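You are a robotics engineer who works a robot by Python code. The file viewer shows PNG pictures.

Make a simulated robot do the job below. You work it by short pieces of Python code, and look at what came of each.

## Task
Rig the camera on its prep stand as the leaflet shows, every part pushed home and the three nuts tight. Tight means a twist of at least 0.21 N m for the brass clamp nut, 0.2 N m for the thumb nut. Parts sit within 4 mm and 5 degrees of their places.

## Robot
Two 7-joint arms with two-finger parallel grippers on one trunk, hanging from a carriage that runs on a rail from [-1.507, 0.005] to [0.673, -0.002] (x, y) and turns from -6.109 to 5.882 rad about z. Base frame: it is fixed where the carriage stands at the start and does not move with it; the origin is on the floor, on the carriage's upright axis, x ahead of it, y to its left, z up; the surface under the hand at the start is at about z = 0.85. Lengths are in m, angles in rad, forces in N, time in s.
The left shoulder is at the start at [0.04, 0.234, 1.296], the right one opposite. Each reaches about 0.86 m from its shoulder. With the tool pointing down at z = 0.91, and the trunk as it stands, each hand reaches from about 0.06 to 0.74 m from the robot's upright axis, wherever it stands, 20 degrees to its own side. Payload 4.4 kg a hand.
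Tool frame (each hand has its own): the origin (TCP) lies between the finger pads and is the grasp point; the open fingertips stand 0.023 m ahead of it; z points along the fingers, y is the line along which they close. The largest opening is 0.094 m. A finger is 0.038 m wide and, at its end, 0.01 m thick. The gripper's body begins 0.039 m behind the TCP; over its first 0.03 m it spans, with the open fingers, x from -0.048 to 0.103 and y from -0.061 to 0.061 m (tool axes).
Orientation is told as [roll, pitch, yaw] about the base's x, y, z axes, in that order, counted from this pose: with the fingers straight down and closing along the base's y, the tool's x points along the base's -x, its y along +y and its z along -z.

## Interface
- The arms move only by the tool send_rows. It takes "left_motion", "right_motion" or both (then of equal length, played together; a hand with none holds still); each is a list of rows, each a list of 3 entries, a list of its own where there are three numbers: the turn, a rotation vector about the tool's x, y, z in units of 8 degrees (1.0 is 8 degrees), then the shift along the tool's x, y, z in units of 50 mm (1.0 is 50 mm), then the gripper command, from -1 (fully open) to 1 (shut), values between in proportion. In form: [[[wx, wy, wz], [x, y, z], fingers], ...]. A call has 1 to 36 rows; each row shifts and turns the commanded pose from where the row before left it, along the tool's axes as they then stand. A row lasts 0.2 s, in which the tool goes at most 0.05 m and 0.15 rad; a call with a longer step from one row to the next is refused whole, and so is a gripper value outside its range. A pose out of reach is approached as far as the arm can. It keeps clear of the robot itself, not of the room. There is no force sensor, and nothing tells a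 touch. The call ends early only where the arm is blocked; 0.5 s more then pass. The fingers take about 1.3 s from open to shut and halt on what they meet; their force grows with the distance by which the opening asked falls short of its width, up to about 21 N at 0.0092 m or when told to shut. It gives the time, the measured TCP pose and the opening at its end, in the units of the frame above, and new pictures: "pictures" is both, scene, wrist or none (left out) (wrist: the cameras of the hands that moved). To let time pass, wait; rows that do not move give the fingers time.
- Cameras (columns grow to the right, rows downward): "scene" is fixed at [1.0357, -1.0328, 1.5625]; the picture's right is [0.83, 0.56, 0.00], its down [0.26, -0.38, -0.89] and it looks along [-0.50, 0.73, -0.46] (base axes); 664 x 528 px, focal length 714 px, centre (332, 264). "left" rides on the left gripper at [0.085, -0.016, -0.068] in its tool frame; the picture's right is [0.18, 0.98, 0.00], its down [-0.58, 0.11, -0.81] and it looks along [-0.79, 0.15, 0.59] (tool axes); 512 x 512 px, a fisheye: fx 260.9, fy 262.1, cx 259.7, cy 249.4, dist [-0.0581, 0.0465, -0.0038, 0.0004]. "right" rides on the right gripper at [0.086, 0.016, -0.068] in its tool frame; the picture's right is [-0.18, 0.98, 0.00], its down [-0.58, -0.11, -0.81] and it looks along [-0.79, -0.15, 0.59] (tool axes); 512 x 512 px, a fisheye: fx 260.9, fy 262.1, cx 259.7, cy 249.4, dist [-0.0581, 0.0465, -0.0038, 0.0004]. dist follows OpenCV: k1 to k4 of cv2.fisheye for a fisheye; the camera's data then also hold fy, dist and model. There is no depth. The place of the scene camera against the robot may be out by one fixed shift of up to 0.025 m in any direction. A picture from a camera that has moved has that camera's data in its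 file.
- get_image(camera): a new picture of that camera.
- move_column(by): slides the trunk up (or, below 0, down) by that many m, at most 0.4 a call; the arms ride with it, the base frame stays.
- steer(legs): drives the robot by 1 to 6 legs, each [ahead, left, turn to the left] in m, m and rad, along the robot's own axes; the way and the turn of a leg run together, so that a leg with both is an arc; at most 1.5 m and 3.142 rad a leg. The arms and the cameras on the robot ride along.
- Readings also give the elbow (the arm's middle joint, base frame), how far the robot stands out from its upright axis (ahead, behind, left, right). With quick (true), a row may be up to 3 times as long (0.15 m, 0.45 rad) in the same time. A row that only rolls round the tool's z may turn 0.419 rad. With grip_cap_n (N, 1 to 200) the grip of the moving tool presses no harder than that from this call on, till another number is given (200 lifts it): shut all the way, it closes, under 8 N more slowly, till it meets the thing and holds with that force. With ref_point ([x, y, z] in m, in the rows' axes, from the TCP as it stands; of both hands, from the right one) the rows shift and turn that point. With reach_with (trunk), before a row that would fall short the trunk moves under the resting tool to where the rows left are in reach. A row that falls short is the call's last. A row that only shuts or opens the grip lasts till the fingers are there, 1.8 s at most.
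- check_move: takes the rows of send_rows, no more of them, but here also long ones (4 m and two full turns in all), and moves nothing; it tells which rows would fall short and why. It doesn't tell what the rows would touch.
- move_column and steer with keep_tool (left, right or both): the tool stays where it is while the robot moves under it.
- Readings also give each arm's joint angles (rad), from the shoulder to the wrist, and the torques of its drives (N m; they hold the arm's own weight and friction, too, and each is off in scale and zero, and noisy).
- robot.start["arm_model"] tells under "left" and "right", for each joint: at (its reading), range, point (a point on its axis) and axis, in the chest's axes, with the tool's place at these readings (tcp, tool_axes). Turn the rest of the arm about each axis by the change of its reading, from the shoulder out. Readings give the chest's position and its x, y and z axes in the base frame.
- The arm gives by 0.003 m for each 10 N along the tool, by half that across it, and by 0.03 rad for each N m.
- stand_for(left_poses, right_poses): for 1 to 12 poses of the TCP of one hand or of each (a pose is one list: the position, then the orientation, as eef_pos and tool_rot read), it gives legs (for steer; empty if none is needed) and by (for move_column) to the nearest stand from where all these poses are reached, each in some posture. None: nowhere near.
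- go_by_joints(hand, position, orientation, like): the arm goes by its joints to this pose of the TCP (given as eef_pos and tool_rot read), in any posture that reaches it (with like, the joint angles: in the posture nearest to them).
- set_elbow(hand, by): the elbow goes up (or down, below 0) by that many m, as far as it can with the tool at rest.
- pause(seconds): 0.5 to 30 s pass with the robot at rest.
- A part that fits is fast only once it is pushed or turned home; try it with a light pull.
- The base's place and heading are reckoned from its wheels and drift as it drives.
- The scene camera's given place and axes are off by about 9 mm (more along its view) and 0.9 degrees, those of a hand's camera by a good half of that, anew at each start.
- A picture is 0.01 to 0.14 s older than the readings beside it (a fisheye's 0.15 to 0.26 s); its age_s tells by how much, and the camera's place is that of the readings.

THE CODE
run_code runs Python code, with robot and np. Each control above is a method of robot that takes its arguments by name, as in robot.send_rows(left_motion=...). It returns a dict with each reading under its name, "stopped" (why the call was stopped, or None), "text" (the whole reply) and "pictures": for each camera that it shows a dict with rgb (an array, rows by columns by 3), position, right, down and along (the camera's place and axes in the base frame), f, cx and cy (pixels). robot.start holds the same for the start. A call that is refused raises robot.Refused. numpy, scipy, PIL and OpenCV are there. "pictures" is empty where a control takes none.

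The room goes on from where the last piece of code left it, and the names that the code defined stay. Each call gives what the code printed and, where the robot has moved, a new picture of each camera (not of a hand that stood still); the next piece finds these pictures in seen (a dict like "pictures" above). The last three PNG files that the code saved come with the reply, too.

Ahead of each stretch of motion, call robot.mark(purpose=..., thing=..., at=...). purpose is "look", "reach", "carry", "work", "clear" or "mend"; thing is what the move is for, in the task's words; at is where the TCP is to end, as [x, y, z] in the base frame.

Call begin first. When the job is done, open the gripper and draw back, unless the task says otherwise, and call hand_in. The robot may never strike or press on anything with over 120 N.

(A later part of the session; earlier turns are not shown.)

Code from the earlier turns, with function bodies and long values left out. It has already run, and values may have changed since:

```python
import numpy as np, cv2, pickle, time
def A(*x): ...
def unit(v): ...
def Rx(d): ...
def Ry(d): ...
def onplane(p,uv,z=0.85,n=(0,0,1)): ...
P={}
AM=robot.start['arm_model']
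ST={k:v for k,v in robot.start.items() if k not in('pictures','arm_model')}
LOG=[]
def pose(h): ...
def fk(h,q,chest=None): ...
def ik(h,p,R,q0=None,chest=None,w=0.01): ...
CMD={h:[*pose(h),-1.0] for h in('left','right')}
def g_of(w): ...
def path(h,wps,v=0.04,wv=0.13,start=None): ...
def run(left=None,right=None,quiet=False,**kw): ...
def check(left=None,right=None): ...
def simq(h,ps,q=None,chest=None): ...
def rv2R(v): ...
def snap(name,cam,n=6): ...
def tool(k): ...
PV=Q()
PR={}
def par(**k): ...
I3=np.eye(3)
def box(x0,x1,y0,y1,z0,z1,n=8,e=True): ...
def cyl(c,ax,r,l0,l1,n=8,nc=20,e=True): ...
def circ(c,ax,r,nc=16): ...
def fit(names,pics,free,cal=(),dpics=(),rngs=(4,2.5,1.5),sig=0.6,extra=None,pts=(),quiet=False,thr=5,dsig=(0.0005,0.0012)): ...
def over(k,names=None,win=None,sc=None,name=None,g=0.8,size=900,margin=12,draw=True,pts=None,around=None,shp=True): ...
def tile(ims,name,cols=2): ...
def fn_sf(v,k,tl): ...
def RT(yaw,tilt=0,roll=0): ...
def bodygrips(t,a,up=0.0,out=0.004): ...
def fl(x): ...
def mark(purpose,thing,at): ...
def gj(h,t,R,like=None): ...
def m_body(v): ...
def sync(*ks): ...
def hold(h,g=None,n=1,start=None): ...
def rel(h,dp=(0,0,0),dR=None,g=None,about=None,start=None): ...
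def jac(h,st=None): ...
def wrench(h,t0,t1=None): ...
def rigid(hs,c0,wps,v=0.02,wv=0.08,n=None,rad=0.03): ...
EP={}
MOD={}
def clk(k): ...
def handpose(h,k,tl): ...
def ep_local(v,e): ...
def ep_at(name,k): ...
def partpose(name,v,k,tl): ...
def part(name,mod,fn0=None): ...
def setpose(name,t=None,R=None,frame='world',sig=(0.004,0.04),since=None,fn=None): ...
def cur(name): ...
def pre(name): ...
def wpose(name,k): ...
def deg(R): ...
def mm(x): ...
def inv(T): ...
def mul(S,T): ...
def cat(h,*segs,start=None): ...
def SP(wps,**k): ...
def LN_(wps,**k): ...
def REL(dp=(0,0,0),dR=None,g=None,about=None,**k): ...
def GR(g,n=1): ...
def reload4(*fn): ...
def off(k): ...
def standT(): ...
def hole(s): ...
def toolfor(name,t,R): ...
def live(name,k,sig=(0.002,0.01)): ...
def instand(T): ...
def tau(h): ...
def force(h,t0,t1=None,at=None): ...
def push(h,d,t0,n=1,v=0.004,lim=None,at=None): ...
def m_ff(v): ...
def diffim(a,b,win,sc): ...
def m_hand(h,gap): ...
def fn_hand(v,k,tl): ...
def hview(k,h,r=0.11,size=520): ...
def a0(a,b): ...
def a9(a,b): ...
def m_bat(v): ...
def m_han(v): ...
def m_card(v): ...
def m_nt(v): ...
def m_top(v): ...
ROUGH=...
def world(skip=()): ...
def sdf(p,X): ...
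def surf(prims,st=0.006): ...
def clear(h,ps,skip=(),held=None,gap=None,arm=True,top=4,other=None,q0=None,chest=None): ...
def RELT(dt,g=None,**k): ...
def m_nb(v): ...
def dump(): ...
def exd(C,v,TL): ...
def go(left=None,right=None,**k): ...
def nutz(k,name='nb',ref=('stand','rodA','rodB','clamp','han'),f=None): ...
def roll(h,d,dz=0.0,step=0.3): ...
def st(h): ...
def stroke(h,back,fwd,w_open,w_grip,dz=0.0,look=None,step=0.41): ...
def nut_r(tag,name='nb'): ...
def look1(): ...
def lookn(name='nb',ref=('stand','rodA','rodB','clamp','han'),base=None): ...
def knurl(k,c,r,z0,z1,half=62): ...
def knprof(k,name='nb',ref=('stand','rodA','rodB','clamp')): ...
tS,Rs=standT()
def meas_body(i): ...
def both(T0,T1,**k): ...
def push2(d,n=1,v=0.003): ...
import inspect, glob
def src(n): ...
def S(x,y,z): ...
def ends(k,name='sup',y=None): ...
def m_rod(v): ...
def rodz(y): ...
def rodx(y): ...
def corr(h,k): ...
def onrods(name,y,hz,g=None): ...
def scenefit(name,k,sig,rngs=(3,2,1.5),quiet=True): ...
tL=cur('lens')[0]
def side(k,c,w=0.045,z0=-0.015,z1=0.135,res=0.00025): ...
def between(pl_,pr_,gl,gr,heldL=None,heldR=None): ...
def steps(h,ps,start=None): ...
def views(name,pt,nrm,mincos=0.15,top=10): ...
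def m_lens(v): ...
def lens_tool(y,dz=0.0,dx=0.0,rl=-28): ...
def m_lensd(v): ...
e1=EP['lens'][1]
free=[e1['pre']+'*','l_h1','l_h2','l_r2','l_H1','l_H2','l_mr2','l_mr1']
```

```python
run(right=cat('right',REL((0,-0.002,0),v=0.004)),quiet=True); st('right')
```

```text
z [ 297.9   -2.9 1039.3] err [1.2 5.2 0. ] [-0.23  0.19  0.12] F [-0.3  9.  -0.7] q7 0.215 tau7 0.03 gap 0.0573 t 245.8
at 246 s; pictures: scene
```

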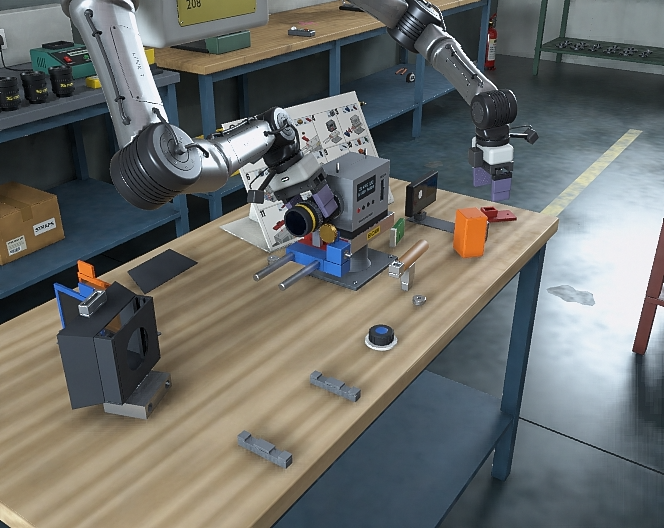

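```python
setpose('lens',S(0,-111,178),Rs@Rx(-90),sig=((0.0005,0.001,0.0005),(0.005,1e-4,0.005)))
print(np.round(AM['right']['range'],2)); print(ROUGH['rests'][0]['c'],[ (np.round(p['c'],3),np.round(p['h'],3)) for p in ROUGH['matte']+ROUGH['filters']])
tK=cur('knob')[0]
def knob_grasp(yaw,tilt,zc=0.0068,back=0.0):
    R=RT(yaw,tilt); c=A(0.019*np.sign(tilt),0,0.023)
    d=R@A(0,0,1); d[2]=0; return tK+A(0,0,zc)+unit(d)*back-R@c,R
def simpath(h,wps,q0=None):
    ps=path(h,wps,v=0.05,wv=0.2); qs=simq(h,ps,q0); return ps,qs
for yaw,tilt,fy,ft in((225,-55,180,35),(235,-55,180,35),(215,-50,180,40),(235,-45,180,45),(60,35,0,-55),(75,38,0,-52),(45,38,0,-52)):
    g,R=knob_grasp(yaw,tilt); Tin=mul(inv((g,R)),cur('knob'))
    Rf=Rs@RT(fy,ft); tf=S(85,-72,124.4)-Rf@Tin[0]
    mid=RT(150,0) if yaw>100 else RT(70,10)
    ps,qs=simpath('right',[(A(0.27,-0.05,1.12),None,None),(A(0.42,-0.12,1.08),mid,None),(g+A(0,0,0.06),R,None),(g,R,None)])
    print('---',yaw,tilt,'axis',np.round((Rf@Tin[1])[:,2],2),'maxerr',round(max(e for q,e in qs),3)); clear('right',[(g,R,g_of(0.066))],q0=qs[-1][0],top=4)
    p2=path('right',[(g+A(0,0,0.08),R,None),(tf+A(0.04,0,0.0),Rf,None),(tf,Rf,None)],v=0.05,wv=0.2,start=[g,R,g_of(0.044)]); clear('right',p2,q0=qs[-1][0],skip=('knob',),top=4)
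```

```text
[[-1.15  2.97]
 [-0.4   2.57]
 [-2.57  2.57]
 [ 0.03  2.51]
 [-2.86  2.86]
 [-2.01  2.01]
 [-3.    3.  ]]
[ 0.5115 -0.423   0.861 ] [(array([ 0.242, -0.447,  0.942]), array([0.085, 0.058, 0.092])), (array([ 0.075, -0.405,  0.925]), array([0.075, 0.075, 0.075]))]
--- 225 -55 axis [ 1.   -0.01  0.  ] maxerr 0.0
right [('knob/hand', 4.1, 0), ('table/hand', 7.3, 0), ('rodB/hand', 24.2, 0), ('rodB/arm', 28.1, 0)] ik 0.0 [ 0.55  0.43 -1.42  1.13 -0.85 -0.09 -1.46]
right [('ff/hand', 10.3, 11), ('rodB/hand', 45.5, 0), ('table/hand', 47.3, 0), ('han/hand', 49.1, 11)] ik 0.0 [ 1.18  0.07 -2.14  1.04  2.07 -1.23 -2.32]
--- 235 -55 axis [ 1.   -0.01  0.  ] maxerr 0.0
right [('knob/hand', 4.1, 0), ('table/hand', 7.3, 0), ('matte/arm', 35.8, 0), ('rodB/hand', 45.8, 0)] ik 0.0 [ 0.58  0.43 -1.43  1.06 -0.48  0.11 -1.91]
right [('ff/hand', 10.3, 11), ('table/hand', 47.3, 0), ('han/hand', 49.1, 11), ('clamp/hand', 50.3, 11)] ik 0.001 [ 1.21  0.05 -2.21  1.04  2.13 -1.2  -2.34]
--- 215 -50 axis [ 1.   -0.01 -0.  ] maxerr 0.0
right [('knob/hand', 4.1, 0), ('table/hand', 7.3, 0), ('rodB/hand', 19.2, 0), ('rodB/arm', 23.5, 0)] ik 0.0 [ 0.78  0.4  -1.87  1.19 -0.56 -0.42 -1.28]
right [('ff/hand', 10.3, 11), ('rodB/hand', 46.6, 0), ('table/hand', 47.3, 0), ('han/hand', 48.0, 10)] ik 0.0 [ 1.11  0.06 -2.05  0.93  2.05 -1.36 -2.37]
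--- 235 -45 axis [ 1.   -0.01 -0.  ] maxerr 0.0
right [('knob/hand', 4.1, 0), ('table/hand', 7.3, 0), ('rodB/hand', 59.7, 0), ('ff/hand', 64.2, 0)] ik 0.0 [ 0.83  0.4  -1.86  1.11 -0.07 -0.06 -1.96]
right [('ff/hand', 10.3, 11), ('han/hand', 46.9, 10), ('table/hand', 47.3, 0), ('clamp/hand', 50.3, 11)] ik 0.001 [ 1.13 -0.02 -2.18  0.8   2.25 -1.41 -2.49]
--- 60 35 axis [ 1.   -0.01  0.  ] maxerr 0.0
right [('knob/hand', 4.1, 0), ('table/hand', 7.3, 0), ('rests/hand', 58.4, 0), ('ff/hand', 66.9, 0)] ik 0.0 [ 0.66  0.38 -1.44  1.1   1.11 -0.44 -0.38]
right [('ff/hand', 10.3, 12), ('han/hand', 45.3, 11), ('table/hand', 47.3, 0), ('clamp/hand', 50.3, 12)] ik 0.071 [ 0.84 -0.13 -1.29  0.39  1.43 -1.87  0.54]
--- 75 38 axis [ 1.   -0.01  0.  ] maxerr 0.0
right [('knob/hand', 4.1, 0), ('table/hand', 7.3, 0), ('rests/hand', 31.1, 0), ('matte/arm', 69.0, 0)] ik 0.0 [ 0.63  0.35 -1.3   1.    1.51 -0.57 -1.08]
right [('ff/hand', 10.3, 12), ('han/hand', 45.7, 11), ('table/hand', 47.3, 0), ('clamp/hand', 50.3, 12)] ik 0.047 [ 0.83 -0.05 -1.33  0.56  1.47 -1.83  0.63]
--- 45 38 axis [ 1.   -0.01  0.  ] maxerr 0.0
right [('knob/hand', 4.1, 0), ('table/hand', 7.3, 0), ('matte/arm', 55.2, 0), ('ff/hand', 57.1, 0)] ik 0.0 [ 0.57  0.39 -1.33  1.17  0.61 -0.42  0.2 ]
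right [('ff/hand', 10.3, 11), ('han/hand', 45.7, 10), ('table/hand', 47.3, 0), ('rodB/hand', 48.1, 1)] ik 0.047 [ 0.79 -0.07 -1.17  0.56  1.3  -1.88  0.62]
at 246 s; pictures: none, as the robot has not moved
```

```python
for yaw,tilt in((215,-46),(218,-47),(220,-48),(212,-44)):
    fy,ft=180,90+tilt
    g,R=knob_grasp(yaw,tilt); Tin=mul(inv((g,R)),cur('knob'))
    Rf=Rs@RT(fy,ft); tf=S(85,-72,124.4)-Rf@Tin[0]
    ps,qs=simpath('right',[(A(0.27,-0.05,1.12),None,None),(A(0.42,-0.12,1.08),RT(150,0),None),(g+A(0,0,0.06),R,None),(g,R,None)])
    print('---',yaw,tilt,'maxerr',round(max(e for q,e in qs),3),'min|q6|',round(min(abs(q[5]) for q,e in qs),2)); clear('right',[(g,R,g_of(0.066))],q0=qs[-1][0],top=4)
    p2=path('right',[(g+A(0,0,0.08),R,None),(tf+A(0.045,0,0.0),Rf,None),(tf,Rf,None)],v=0.05,wv=0.2,start=[g,R,g_of(0.044)]); clear('right',p2,q0=qs[-1][0],skip=('knob',),top=2)
    q2=simq('right',p2,qs[-1][0]); print('min q4',round(min(q[3] for q,e in q2),2))
```

```text
--- 215 -46 maxerr 0.0 min|q6| 0.41
right [('knob/hand', 4.1, 0), ('table/hand', 7.3, 0), ('rodB/hand', 30.9, 0), ('rodB/arm', 34.9, 0)] ik 0.0 [ 0.82  0.39 -1.91  1.2  -0.35 -0.41 -1.42]
right [('ff/hand', 10.3, 11), ('table/hand', 47.3, 0)] ik 0.001 [ 1.07  0.03 -2.    0.83  2.05 -1.46 -2.42]
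min q4 0.35
--- 218 -47 maxerr 0.0 min|q6| 0.35
right [('knob/hand', 4.1, 0), ('table/hand', 7.3, 0), ('rodB/hand', 31.1, 0), ('rodB/arm', 35.2, 0)] ik 0.0 [ 0.79  0.4  -1.86  1.19 -0.41 -0.35 -1.45]
right [('ff/hand', 10.3, 11), ('table/hand', 47.3, 0)] ik 0.0 [ 1.09  0.03 -2.04  0.85  2.08 -1.42 -2.42]
min q4 0.43
--- 220 -48 maxerr 0.0 min|q6| 0.31
right [('knob/hand', 4.1, 0), ('table/hand', 7.3, 0), ('rodB/hand', 30.9, 0), ('rodB/arm', 35.0, 0)] ik 0.0 [ 0.76  0.41 -1.81  1.18 -0.46 -0.31 -1.47]
right [('ff/hand', 10.3, 11), ('table/hand', 47.3, 0)] ik 0.0 [ 1.11  0.04 -2.07  0.88  2.1  -1.39 -2.41]
min q4 0.49
--- 212 -44 maxerr 0.0 min|q6| 0.47
right [('knob/hand', 4.1, 0), ('table/hand', 7.3, 0), ('rodB/hand', 34.1, 0), ('rodB/arm', 38.1, 0)] ik 0.0 [ 0.85  0.37 -1.96  1.21 -0.25 -0.47 -1.42]
right [('ff/hand', 10.3, 11), ('han/hand', 47.1, 10)] ik 0.01 [ 1.04  0.02 -1.95  0.77  2.03 -1.52 -2.45]
min q4 0.19
at 246 s; pictures: none, as the robot has not moved
```

```python
gK,RK=knob_grasp(218,-47)
hovK=gK+RK@A(0,0,-0.03)+A(0,0,0.035)
p0=cat('right',REL((0.001,0.005,0),v=0.006),GR(g_of(0.072)))
p1=cat('right',RELT((0,0,-0.05),v=0.025),SP([(A(0.29,-0.065,1.125),Ry(-15)@RT(105,6),None),(A(0.41,-0.115,1.08),RT(160,-12),None),(hovK+A(-0.003,-0.003,0.03),RT(210,-43),g_of(0.066)),(hovK,RK,None)],v=0.04,wv=0.14),start=p0[-1])
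clear('right',p0[1:]+p1,top=6); print(len(p1),steps('right',p1,p0[-1]))
```

```text
right [('lens/hand', 4.3, 0), ('ff/hand', 8.8, 0), ('sup/hand', 11.4, 0), ('body/hand', 19.1, 0), ('nb/hand', 35.2, 0), ('clamp/hand', 37.1, 0)] ik 0.0 [ 0.97  0.5  -2.05  1.48 -0.33 -0.51 -1.39]
20 [0.14  0.028]
at 246 s; pictures: none, as the robot has not moved
```

```python
mark('clear','lens',p1[1][0])
run(right=p0,quiet=True)
mark('reach','focus knob',gK)
go(right=p1)
snap('r54','right',5); snap('s36','scene',6)
fit(['knob','han','n1'],['r54'],[],dpics=['r54'],rngs=(6,3,2),dsig=(0.002,0.006))
print(mm(corr('right','r54')[0]),deg(corr('right','r54')[1]))
fit(['lens'],['s36'],[pre('lens')],rngs=(3,2))
tile([over('r54',['knob'],size=640,margin=40),over('s36',['lens','ff','sup'],around=(S(20,-60,150),0.1),size=760,draw=False)],'a.png')
```

```text
t 252.1 chest [0.0012, 0.0012, 1.4855]
right pos [ 0.4822 -0.092   0.9421] err mm [-0.2  1.1 -1.3] deg [ 0.12 -0.03  0.1 ] gap 0.0664 
   q [0.977, 0.492, -2.054, 1.477, -0.33, -0.511, -1.375] tau [16.74, 2.63, 6.0, 2.63, -0.31, -0.28, 0.01] elbow [0.3158, -0.3867, 1.2835]

r54 [ 2.  -0.  -0.6  4.9  7.7 -2.1]; n {'r54': 232} rms 0.59
[ 1.7  0.5 -1.7] [ 0.31  0.44 -0.06]
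lens4_x=-0.2(0.4) lens4_y=-0.8(0.6) lens4_z=-0.1(0.4) lens4_rx=1.0(4.6) lens4_ry=-0.0(0.1) lens4_rz=0.5(4.8)
n {'s36': 20} rms 0.34
at 252 s; pictures: scene, right, a.png
```

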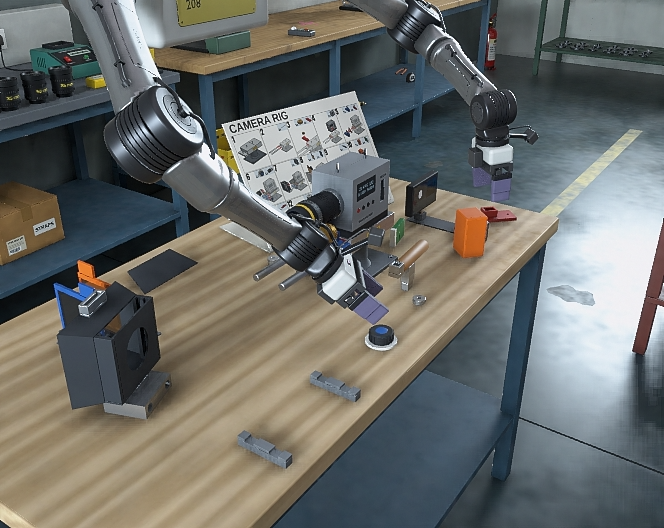

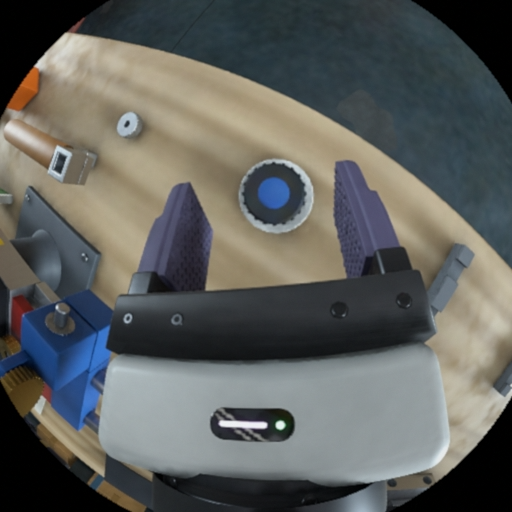

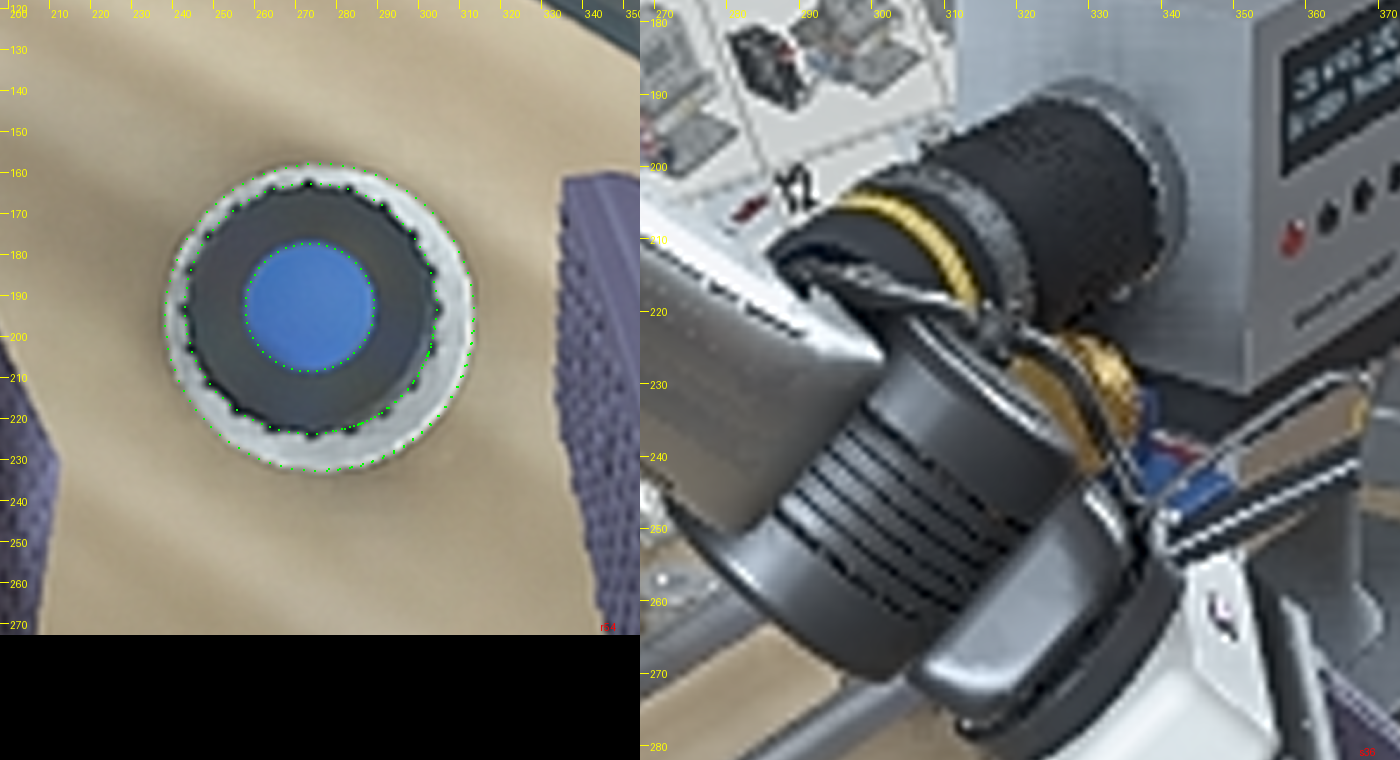

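```python
fit(['knob','han','n1','stand','ff','rodB'],['r54'],[],dpics=['r54'],rngs=(4,2),dsig=(0.002,0.006))
print(mm(corr('right','r54')[0]),deg(corr('right','r54')[1]))
par(g_cr=(0.008,0.002),g_cl=(0.001,0.0007),g_sy=(0,0.0005))
def m_ff(v): return [box(-v.g_l0,v.g_l1,-v.g_w,v.g_w,0,v.g_h,n=10),box(v.g_b0,v.g_b1,-v.g_bw,v.g_bw,v.g_h-0.001,v.g_bh,n=6),cyl((v.g_gx,0,v.g_gz),'y',v.g_gr,v.g_g0,v.g_g1,n=2,nc=24),cyl((v.g_b1,v.g_sy,v.g_sz),'x',v.g_sr,0,v.g_sl,n=6,nc=10),circ((v.g_b1+v.g_cl,v.g_sy,v.g_sz),'x',v.g_cr,nc=20)]+[circ((s*0.03,t*(v.g_w+1e-4),v.g_hz),'y' if t>0 else '-y',v.g_hr) for s in(-1,1) for t in(-1,1)]
MOD['ff']=m_ff
sh_=lambda k:mul(wpose('ff',k),(A(0.088,0,0.043),I3))[0]
kk=views('ff',(0.088,0,0.043),(1,0,0),mincos=-0.4,top=12)
tile([over(k,['ff'],around=(sh_(k),0.026),size=380,draw=d) for d in(False,True) for k in('r54','r41','s35','s1')],'a.png',4)
```

```text
r54 [ 1.1  0.2 -0.   1.9 -3.4 -4.4]; n {'r54': 343} rms 0.61
[ 0.8  0.7 -1.1] [ 0.14 -0.2  -0.19]
[(0.55, 'r15', -0.2), (0.58, 'r54', 0.68), (0.91, 'r8', 0.17), (1.0, 'r7', 0.16), (1.07, 'r13', 0.25), (1.08, 'r14', 0.26), (1.18, 'r33', 0.1), (1.2, 'l6', 0.27), (1.22, 'l7', 0.27), (1.3, 'l5', 0.3), (1.36, 'l25', 0.02), (1.38, 'r0', -0.21)]
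at 252 s; pictures: a.png
```

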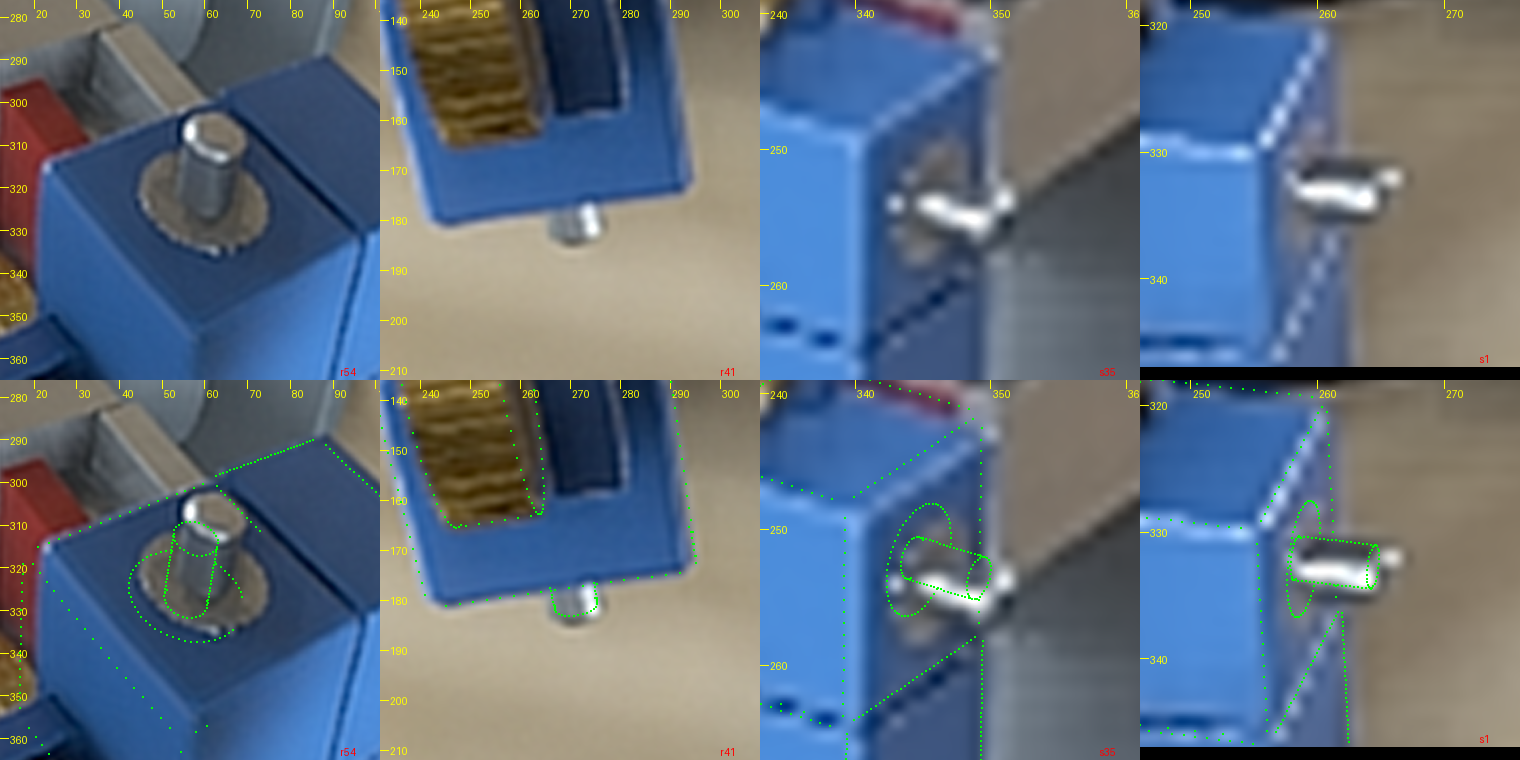

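```python
pf=EP['ff'][-1]['pre']
for a_,s_ in(('x',0.002),('y',0.001),('z',0.001),('rx',0.01),('ry',0.02),('rz',0.02)): PR[pf+a_]=(0,s_)
PV[pf+'x']=0.001; PV[pf+'ry']=0.015
PV['g_sr']=0.0035; PR['g_sr']=(0.0035,0.0006); PV['g_sl']=0.0125; PR['g_sl']=(0.0125,0.002); PR['g_sz']=(0.0425,0.002); PR['g_b1']=(0.0835,0.001);PR['g_bh']=(0.0585,0.001)
fit(['ff','stand','rodA','rodB','sup','knob','han','n1'],['r54','r51','r53','s33','s35','s32','r41','s1','s24'],[pf+'*','g_sr','g_sl','g_sz','g_cr','g_cl','g_b1','g_bh','g_l1'],dpics=['r54','r51','r53','r41'],rngs=(5,3,2,1.5),dsig=(0.0015,0.005))
T_=instand(cur('ff')); print(mm(T_[0]),deg(T_[1]),'shaft tip',mm(T_[0]+T_[1]@A(PV.g_b1+PV.g_sl,0,PV.g_sz)))
tile([over(k,['ff'],around=(sh_(k),0.026),size=380) for k in('r54','r41','s35','s1')],'a.png',4)
```

```text
g_l1=83.6(0.1) g_b1=83.2(0.2) g_bh=57.6(0.2) g_sz=41.9(0.2) g_sl=13.0(0.3) g_sr=2.5(0.2) ff2_x=0.3(0.1) ff2_y=0.0(0.2) ff2_z=-0.8(0.2) ff2_rx=-5.3(3.5) ff2_ry=16.2(2.4) ff2_rz=14.2(2.2) g_cr=9.1(0.2) g_cl=0.3(0.3)
r54 [ 1.4  0.5  0.1 -0.7 -0.2 -3.3]; r51 [-0.2  1.6  0.6  0.3 -6.2 -6.2]; r53 [ 0.7  1.4  0.  -3.1 -4.2 -6.1]; r41 [-1.1  0.3  1.2 -4.9 -2.5 -2.3]; n {'r54': 360, 'r51': 188, 'r53': 204, 's33': 567, 's35': 565, 's32': 576, 'r41': 227, 's1': 857, 's24': 580} rms 0.5
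[  0.3 -72.   80.5] [-0.31  0.93  0.81] shaft tip [ 97.1 -70.4 120.7]
at 252 s; pictures: a.png
```

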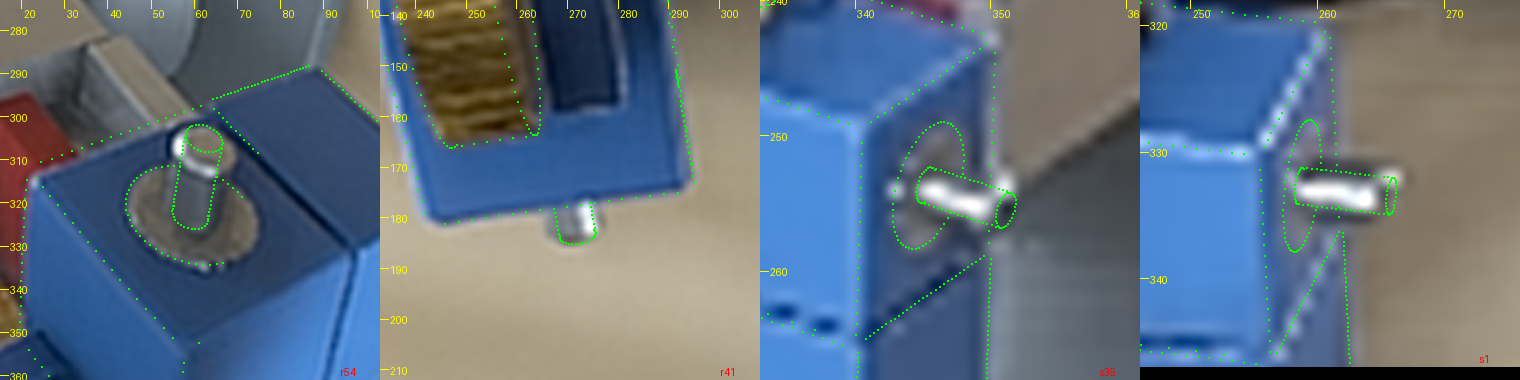

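```python
PV['g_sr']=0.004; PV['g_sl']=0.012
fit(['knob'],['r54','s35','s1'],[x for x in PV if x in('kx','ky','k_H','k_h','k_R','k_r')],rngs=(3,2)) if False else None
dT,dR=corr('right','r54'); print(mm(dT),deg(dR))
T1=scenefit('knob','r54',((0.002,0.002,1e-4),1e-4)); dk=T1[0]-cur('knob')[0]; print('knob offset',mm(dk))
g2=gK+dk-dT
ps=cat('right',LN_([(g2+RK@A(0,0,-0.006)+A(0,0,0.012),RK,None,0.025),(g2,RK,g_of(0.058),0.009)]))
r=run(right=ps,quiet=True); t0=tau('right')
if not r['stopped']:
    run(right=hold('right',1.0)); snap('r55','right',4)
    fit(['knob','han','n1','stand','ff','rodB'],['r55'],[],dpics=['r55'],rngs=(5,3,2),dsig=(0.002,0.006))
    f=setpose('knob',*mul(inv(tool('r55')),cur('knob')),frame='right',sig=(0.002,0.01),since=clk('r55'))
    fit(['knob'],['r55'],[f],rngs=(5,3,2)); print(mm(cur('knob')[0]),cur('knob')[1][:,2])
    tile([over('r55',['knob'],size=800,margin=50)],'a.png')
```

```text
[ 1.1  1.  -1. ] [-0.01 -0.02 -0.13]
knob offset [-0.   0.2  0. ]
t 254.8 chest [0.0011, 0.0012, 1.4855]
right pos [ 0.4991 -0.0795  0.8887] err mm [ 0.5  0.9 -0.2] deg [-0.02  0.15 -0.07] gap 0.0429 
   q [0.848, 0.384, -1.963, 1.199, -0.459, -0.384, -1.306] tau [17.24, 1.8, 5.21, 1.82, -0.22, -0.24, -0.01] elbow [0.3004, -0.3465, 1.2378]

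r55 [ 1.8  0.1  0.  -0.4 -5.9  1.9]; n {'r55': 227} rms 0.61
knob1_x=0.0(0.3) knob1_y=-0.1(0.2) knob1_z=0.0(0.3) knob1_rx=-0.7(9.0) knob1_ry=1.9(6.2) knob1_rz=-0.7(8.8)
n {'r55': 60} rms 0.57
[-24.7   0.   28.1] [ 0.7317  0.0016 -0.6816]
at 255 s; pictures: scene, right, a.png
```

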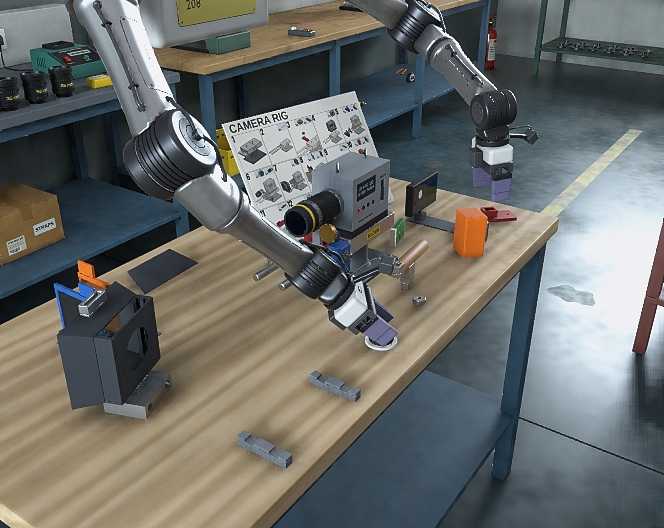

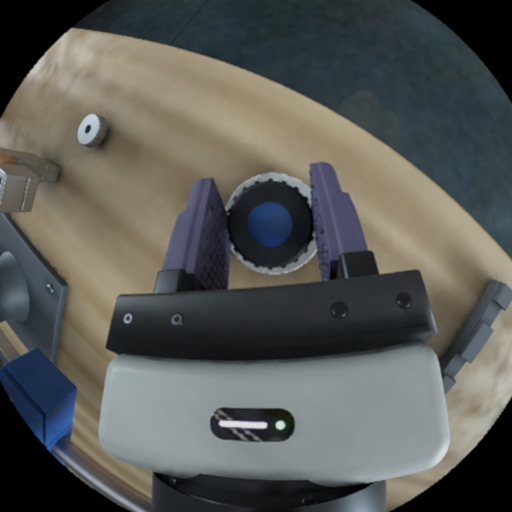

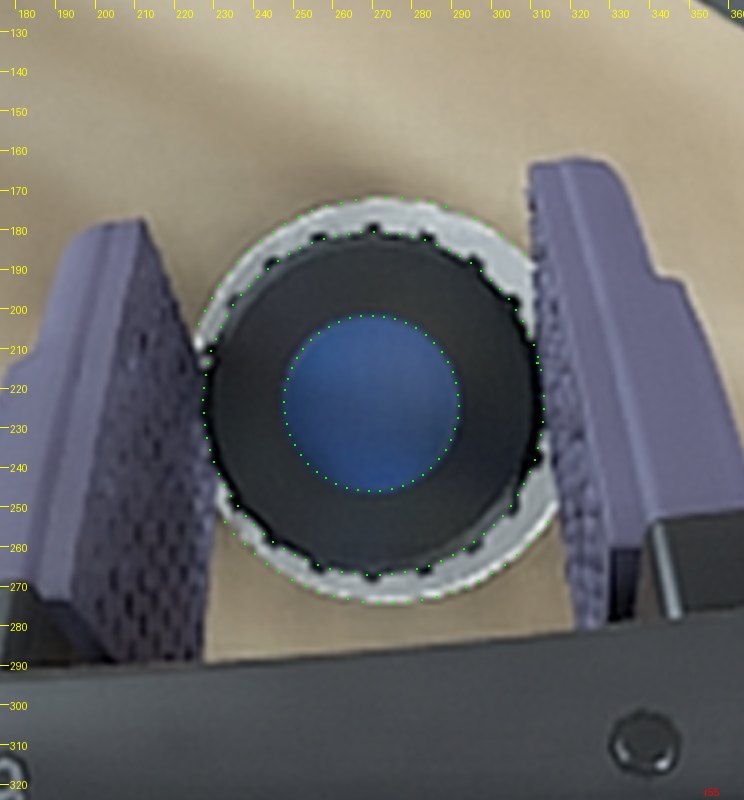

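```python
def knob_tool(x):
    tf,Rf=cur('ff'); t,R=cur('knob'); w=Rf[:,0]; Rt=Rs@RT(180,43); Rt=rv2R(np.cross(Rt@R[:,2],w))@Rt
    return tf+Rf@A(x/1000,0,PV.g_sz)-Rt@t,Rt
tg,Rg=knob_tool(103.2)
ps=cat('right',REL((0,0,0.02),v=0.02),SP([(A(0.49,-0.075,0.985),RT(205,-15),None),(tg+A(0.014,-0.004,0.002),RT(182,38),None),(tg,Rg,None)],v=0.03,wv=0.13,rad=0.03))
clear('right',ps,held='knob',gap=0.043,top=5); print(len(ps),steps('right',ps)); qs=simq('right',ps); print(np.round([q for q,e in qs][::2],2))
r=check(right=ps)
```

```text
right [('ff/held', 9.3, 14), ('table/held', 20.6, 0), ('ff/hand', 23.4, 14), ('table/hand', 28.3, 0), ('han/hand', 42.9, 14)] ik 0.0 [ 1.09 -0.06 -2.13  0.65  2.2  -1.48 -2.55]
15 [0.123 0.02 ]
[[ 0.91  0.42 -2.01  1.29 -0.39 -0.43 -1.34]
 [ 1.17  0.33 -2.28  1.44  0.17 -0.53 -1.45]
 [ 1.37  0.21 -2.46  1.5   0.7  -0.53 -1.57]
 [ 1.43  0.13 -2.48  1.45  1.29 -0.55 -1.93]
 [ 1.36  0.13 -2.35  1.31  1.67 -0.75 -2.25]
 [ 1.27  0.1  -2.25  1.13  1.91 -0.99 -2.4 ]
 [ 1.19  0.02 -2.18  0.9   2.07 -1.24 -2.49]
 [ 1.09 -0.06 -2.13  0.65  2.2  -1.48 -2.55]]
every row is in reach
at 255 s; pictures: scene
```

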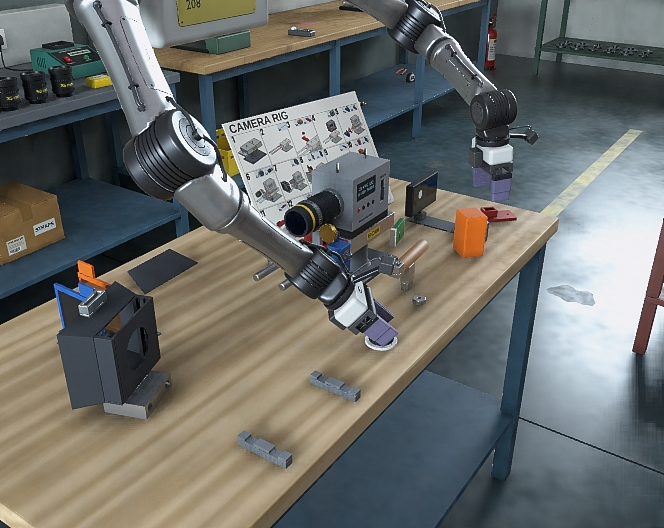

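```python
mark('carry','focus knob',tg)
go(right=ps)
snap('r56','right',5); snap('s37','scene',6)
fit(['knob'],['r56'],[pre('knob')],rngs=(4,2))
fit(['stand','body','clamp','nb','rodA','rodB','sup','ff','lens'],['r56'],[],dpics=['r56'],rngs=(6,3,2),dsig=(0.002,0.006))
def inff(T_): e=mul(inv(cur('ff')),T_); return mm(e[0]-A(0,0,PV.g_sz)),np.round(e[1][:,2],3)
print('hand',inff(wpose('knob','r56')),'cmd',inff(mul(tuple(CMD['right'][:2]),cur('knob'))))
print('scene',inff(scenefit('knob','s37',((0.001,0.002,0.002),0.004))))
tile([over('r56',['knob','ff','stand','body','lens','sup','rodB'],win=(100,60,440,300),size=860),over('s37',['knob','ff'],around=(S(95,-70,120),0.06),size=600)],'a.png')
```

```text
t 258.4 chest [-0.0001, -0.0, 1.486]
right pos [ 0.4475 -0.0198  0.9763] err mm [2.3 0.9 1. ] deg [ 0.4   0.05 -0.18] gap 0.0002 
   q [1.04, -0.058, -1.983, 0.616, 2.053, -1.531, -2.539] tau [21.4, -1.71, 4.13, 0.07, 0.3, -0.52, 0.04] elbow [0.3538, -0.1831, 1.2876]
knob1_x=-0.3(1.5) knob1_y=-0.4(0.3) knob1_z=-0.2(1.3) knob1_rx=1.3(9.6) knob1_ry=2.8(2.4) knob1_rz=1.4(9.5)
n {'r56': 8} rms 0.46

r56 [-1.3 -0.1 -0.7 -2.4  2.6 -8.7]; n {'r56': 242} rms 0.64
hand (array([103.7,   1.8,   1.9]), array([ 1.   , -0.014, -0.003])) cmd (array([103.1,   0.3,   0.4]), array([ 1.   , -0.003,  0.001]))
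scene (array([104.5,   2.5,  -0.1]), array([ 1.   , -0.014, -0.003]))
at 258 s; pictures: scene, right, a.png
```

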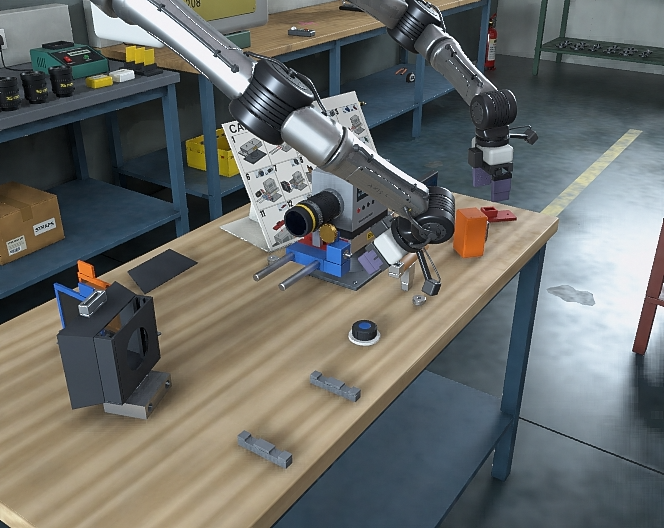

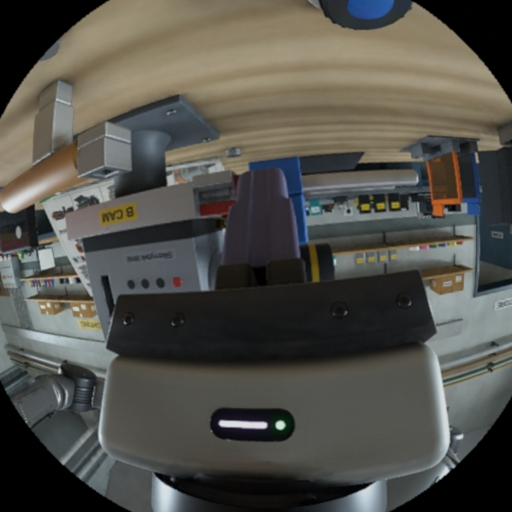

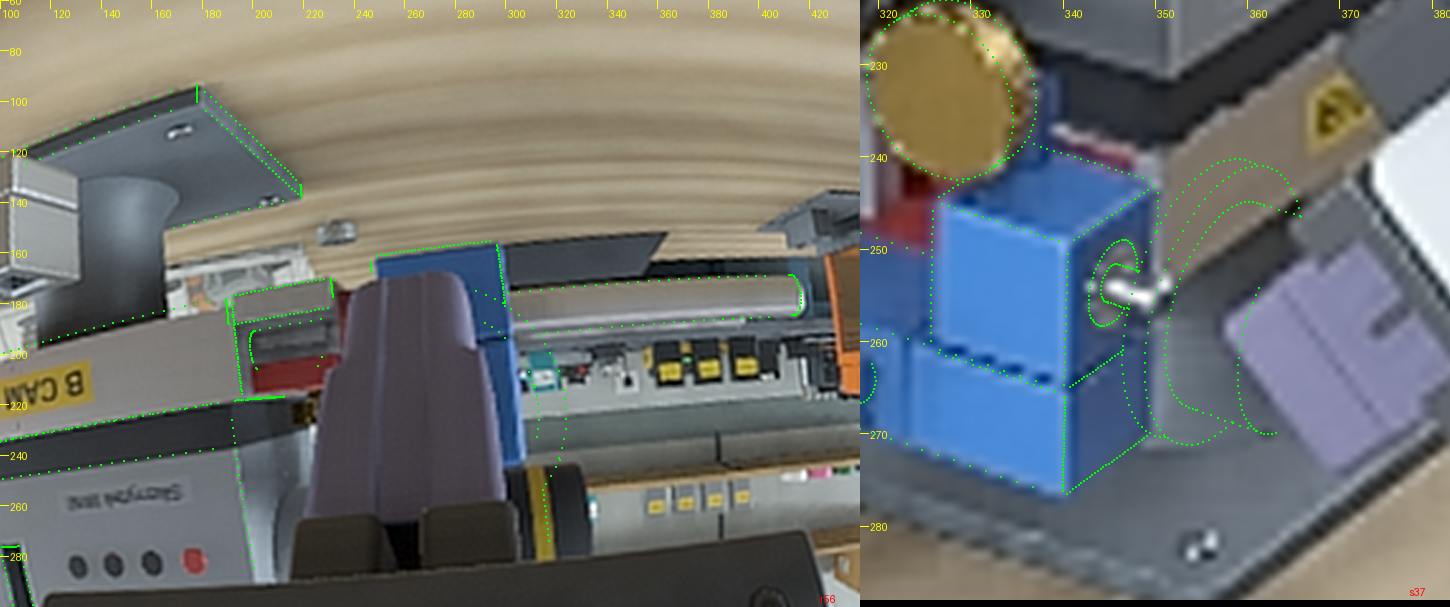

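```python
c=onplane(P['s37'],(365.5,325.3),0.8515+0.0223); print(c)
f=setpose('knob',A(c[0],c[1],0.8515),I3,sig=((0.006,0.006,0.0003),1e-4),since=clk('r56'))
fit(['knob'],['s37','r56'],[f],rngs=(5,3,2)); print(mm(cur('knob')[0]),'moved',mm(cur('knob')[0]-tK))
last=None
for L in LOG:
    if 'left_eef_pos' not in L: continue
    z=L['left_eef_pos'][2]; g=L['left_finger_gap']
    if z<0.93 and g<0.036: print(L['clock'],np.round(L['left_eef_pos'],4),np.round(L['left_tool_rot'],2),g)
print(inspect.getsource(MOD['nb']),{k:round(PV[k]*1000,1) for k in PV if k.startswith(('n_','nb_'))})
tile([over('s37',['knob'],size=500,margin=12),over('s37',['ff'],win=(350,235,400,285),size=500,draw=False),over('r55',['knob'],win=(170,150,380,300),size=700,draw=False,g=0.55)],'a.png',3)
```

```text
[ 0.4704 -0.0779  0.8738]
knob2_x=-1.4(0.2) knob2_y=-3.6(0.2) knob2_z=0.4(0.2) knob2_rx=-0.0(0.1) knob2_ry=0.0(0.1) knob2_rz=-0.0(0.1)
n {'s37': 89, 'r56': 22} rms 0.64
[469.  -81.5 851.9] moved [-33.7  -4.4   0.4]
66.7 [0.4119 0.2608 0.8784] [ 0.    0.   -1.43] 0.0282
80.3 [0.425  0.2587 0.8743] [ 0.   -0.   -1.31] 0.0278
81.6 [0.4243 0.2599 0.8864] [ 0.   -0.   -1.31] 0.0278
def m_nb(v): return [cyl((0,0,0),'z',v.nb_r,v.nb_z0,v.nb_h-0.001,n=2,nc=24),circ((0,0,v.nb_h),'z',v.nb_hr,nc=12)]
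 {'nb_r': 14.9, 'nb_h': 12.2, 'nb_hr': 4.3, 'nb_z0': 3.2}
at 258 s; pictures: a.png
```

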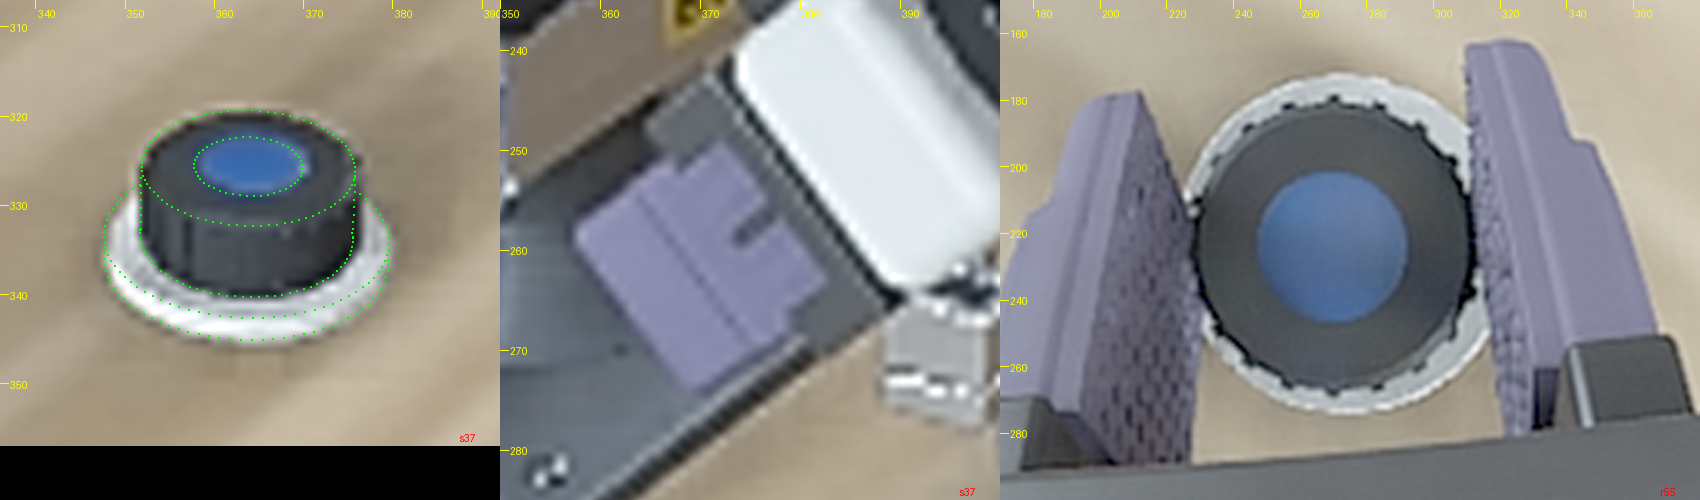

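```python
tK=cur('knob')[0].copy(); tK[2]=0.8515
cp0,cR0=np.array(ST['chest position']),np.array(ST['chest axes']).T
print('shoulder',fk('right',np.array(ST['right_joint angles']))[2][1],'wrist-tcp',np.linalg.norm(fk('right',np.array(ST['right_joint angles']))[2][5]-pose('right')[0]))
rg=np.array(AM['right']['range'])
def margin(q): return round(float(np.minimum(q-rg[:,0],rg[:,1]-q).min()),2)
tip=S(96,-70.4,120.7)
res=[]
for yaw in(180,135,90,45):
    Rp=RT(yaw); gp=tK+A(0,0,0.0290)
    p0=path('right',[(gp+A(0,0,0.07),Rp,None),(gp,Rp,None),(gp+A(0,0,0.09),Rp,None)],v=0.05,wv=0.2); q0=simq('right',p0)[-1][0]
    for dx in(0.15,0.22,0.3):
        q=q0
        for s in np.linspace(0,dx,5)[1:]: q,e=ik('right',*p0[-1][:2],q,(cp0+A(s,0,0),cR0))
        ch=(cp0+A(dx,0,0),cR0)
        for fy in(yaw,):
            Rf=Ry(90)@RT(fy)
            p2=path('right',[(tip+A(0.04,0,0),Rf,None),(tip+A(0.016,0,0),Rf,None)],v=0.05,wv=0.2,start=list(p0[-1])); qs=simq('right',p2,q,ch)
            print(yaw,dx,'err',round(max(e for _,e in qs),3),'margin',min(margin(q_) for q_,_ in qs),np.round(qs[-1][0],2),np.round(fk('right',qs[-1][0],ch)[2][3],2))
```

```text
shoulder [ 0.0399 -0.2343  1.486 ] wrist-tcp 0.16002914544107688
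180 0.15 err 0.001 margin 0.03 [ 0.84 -0.05 -2.17  0.71  2.55 -1.87 -2.49] [ 0.46 -0.19  1.22]
180 0.22 err 0.0 margin 0.19 [ 0.71  0.11 -1.89  1.03  2.28 -1.76 -2.27] [ 0.5  -0.25  1.19]
180 0.3 err 0.0 margin 0.33 [ 0.63  0.19 -1.91  1.25  2.21 -1.6  -2.18] [ 0.55 -0.27  1.18]
135 0.15 err 0.001 margin 0.03 [ 0.84 -0.05 -2.17  0.71  2.55 -1.87 -1.71] [ 0.46 -0.19  1.22]
135 0.22 err 0.0 margin 0.2 [ 0.72  0.11 -1.92  1.03  2.3  -1.75 -1.5 ] [ 0.5  -0.25  1.2 ]
135 0.3 err 0.0 margin 0.29 [ 0.64  0.18 -1.93  1.25  2.24 -1.58 -1.4 ] [ 0.55 -0.27  1.18]
90 0.15 err 0.001 margin 0.03 [ 0.84 -0.05 -2.17  0.71  2.55 -1.87 -0.92] [ 0.46 -0.19  1.22]
90 0.22 err 0.0 margin 0.22 [ 0.74  0.1  -1.97  1.03  2.35 -1.73 -0.73] [ 0.51 -0.24  1.2 ]
90 0.3 err 0.0 margin 0.23 [ 0.67  0.17 -1.98  1.25  2.28 -1.56 -0.64] [ 0.56 -0.27  1.18]
45 0.15 err 0.001 margin 0.03 [ 0.84 -0.05 -2.18  0.71  2.56 -1.87 -0.14] [ 0.46 -0.19  1.22]
45 0.22 err 0.0 margin 0.1 [ 0.78  0.08 -2.05  1.03  2.42 -1.7   0.02] [ 0.51 -0.24  1.21]
45 0.3 err 0.0 margin 0.11 [ 0.71  0.15 -2.06  1.25  2.35 -1.52  0.11] [ 0.57 -0.26  1.19]
at 258 s; pictures: none, as the robot has not moved
```

```python
ch=(cp0+A(0.22,0,0),cR0)
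for fy in(150,135,110,90):
    Rf=Ry(90)@RT(fy); clear('right',[(tip+A(x,0,0),Rf,g_of(0.056)) for x in(0.045,0.017)],chest=ch,q0=np.array([0.72,0.11,-1.92,1.03,2.3,-1.75,-1.5]),top=5)
Rp=RT(135); gp=tK+A(0,0,0.0053+0.0007+0.023)
hov=gp+A(0,0,0.055)
ps=cat('right',SP([(A(0.462,-0.04,0.975),RT(170,30),g_of(0.066)),(hov+A(0,0,0.012),RT(140,4),None),(hov,Rp,None)],v=0.035,wv=0.14,rad=0.03))
clear('right',ps+[(gp,Rp,g_of(0.06))],top=5); print(len(ps),steps('right',ps))
```

```text
right [('knob/hand', 2.9, 1), ('ff/hand', 6.1, 1), ('table/hand', 26.1, 0), ('han/hand', 32.8, 1), ('stand/hand', 40.9, 1)] ik 0.0 [ 0.7   0.11 -1.88  1.03  2.27 -1.77 -1.75]
right [('ff/hand', 6.0, 1), ('knob/hand', 24.3, 1), ('han/hand', 29.0, 1), ('stand/hand', 41.2, 1), ('sup/hand', 45.5, 1)] ik 0.0 [ 0.72  0.11 -1.92  1.03  2.3  -1.75 -1.5 ]
right [('ff/hand', 5.9, 1), ('han/hand', 32.9, 1), ('stand/hand', 40.3, 1), ('sup/hand', 45.5, 1), ('clamp/hand', 47.3, 1)] ik 0.0 [ 0.75  0.09 -1.99  1.03  2.37 -1.72 -1.09]
right [('ff/hand', 5.8, 1), ('han/hand', 35.6, 1), ('stand/hand', 43.2, 1), ('sup/hand', 45.6, 1), ('knob/hand', 47.7, 1)] ik 0.0 [ 0.78  0.08 -2.05  1.03  2.42 -1.7  -0.77]
right [('knob/hand', 1.0, 8), ('table/hand', 6.5, 8), ('ff/hand', 35.0, 0), ('han/hand', 41.5, 0), ('ff/arm', 58.5, 8)] ik 0.0 [ 1.07  0.15 -2.23  1.06  1.38 -0.72 -1.18]
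8 [0.139 0.013]
at 258 s; pictures: none, as the robot has not moved
```

```python
mark('mend','focus knob',gp)
go(right=ps)
snap('r57','right',5); snap('s38','scene',5)
fit(['stand','ff','rodB','rodA','han','n1','lens','sup','knob'],['r57'],[pre('knob')],dpics=['r57'],rngs=(6,3,2),dsig=(0.002,0.006))
dT,dR=corr('right','r57'); print(mm(dT),deg(dR),'knob',mm(cur('knob')[0]))
tile([over('r57',['knob','ff','rodB','stand'],win=(100,0,512,300),size=1000)],'a.png')
```

```text
t 260.4 chest [-0.0001, -0.0, 1.4856]
right pos [ 0.4702 -0.0817  0.9353] err mm [ 1.2 -0.2 -0.2] deg [0.04 0.12 0.16] gap 0.0663 
   q [1.169, 0.232, -2.178, 1.279, 1.307, -0.817, -1.082] tau [20.55, 0.71, 5.69, 0.71, 0.09, -0.09, -0.03] elbow [0.374, -0.2926, 1.3252]
knob2_x=-1.6(0.8) knob2_y=-1.8(0.6) knob2_z=0.0(0.3) knob2_rx=-0.0(0.1) knob2_ry=0.0(0.1) knob2_rz=-0.0(0.1)
r57 [-0.6  3.3  0.  -1.5  1.1 -4.7]; n {'r57': 124} rms 0.68
[0.7 3.  0.2] [-0.02  0.18 -0.14] knob [468.8 -79.7 851.5]
at 260 s; pictures: scene, right, a.png
```

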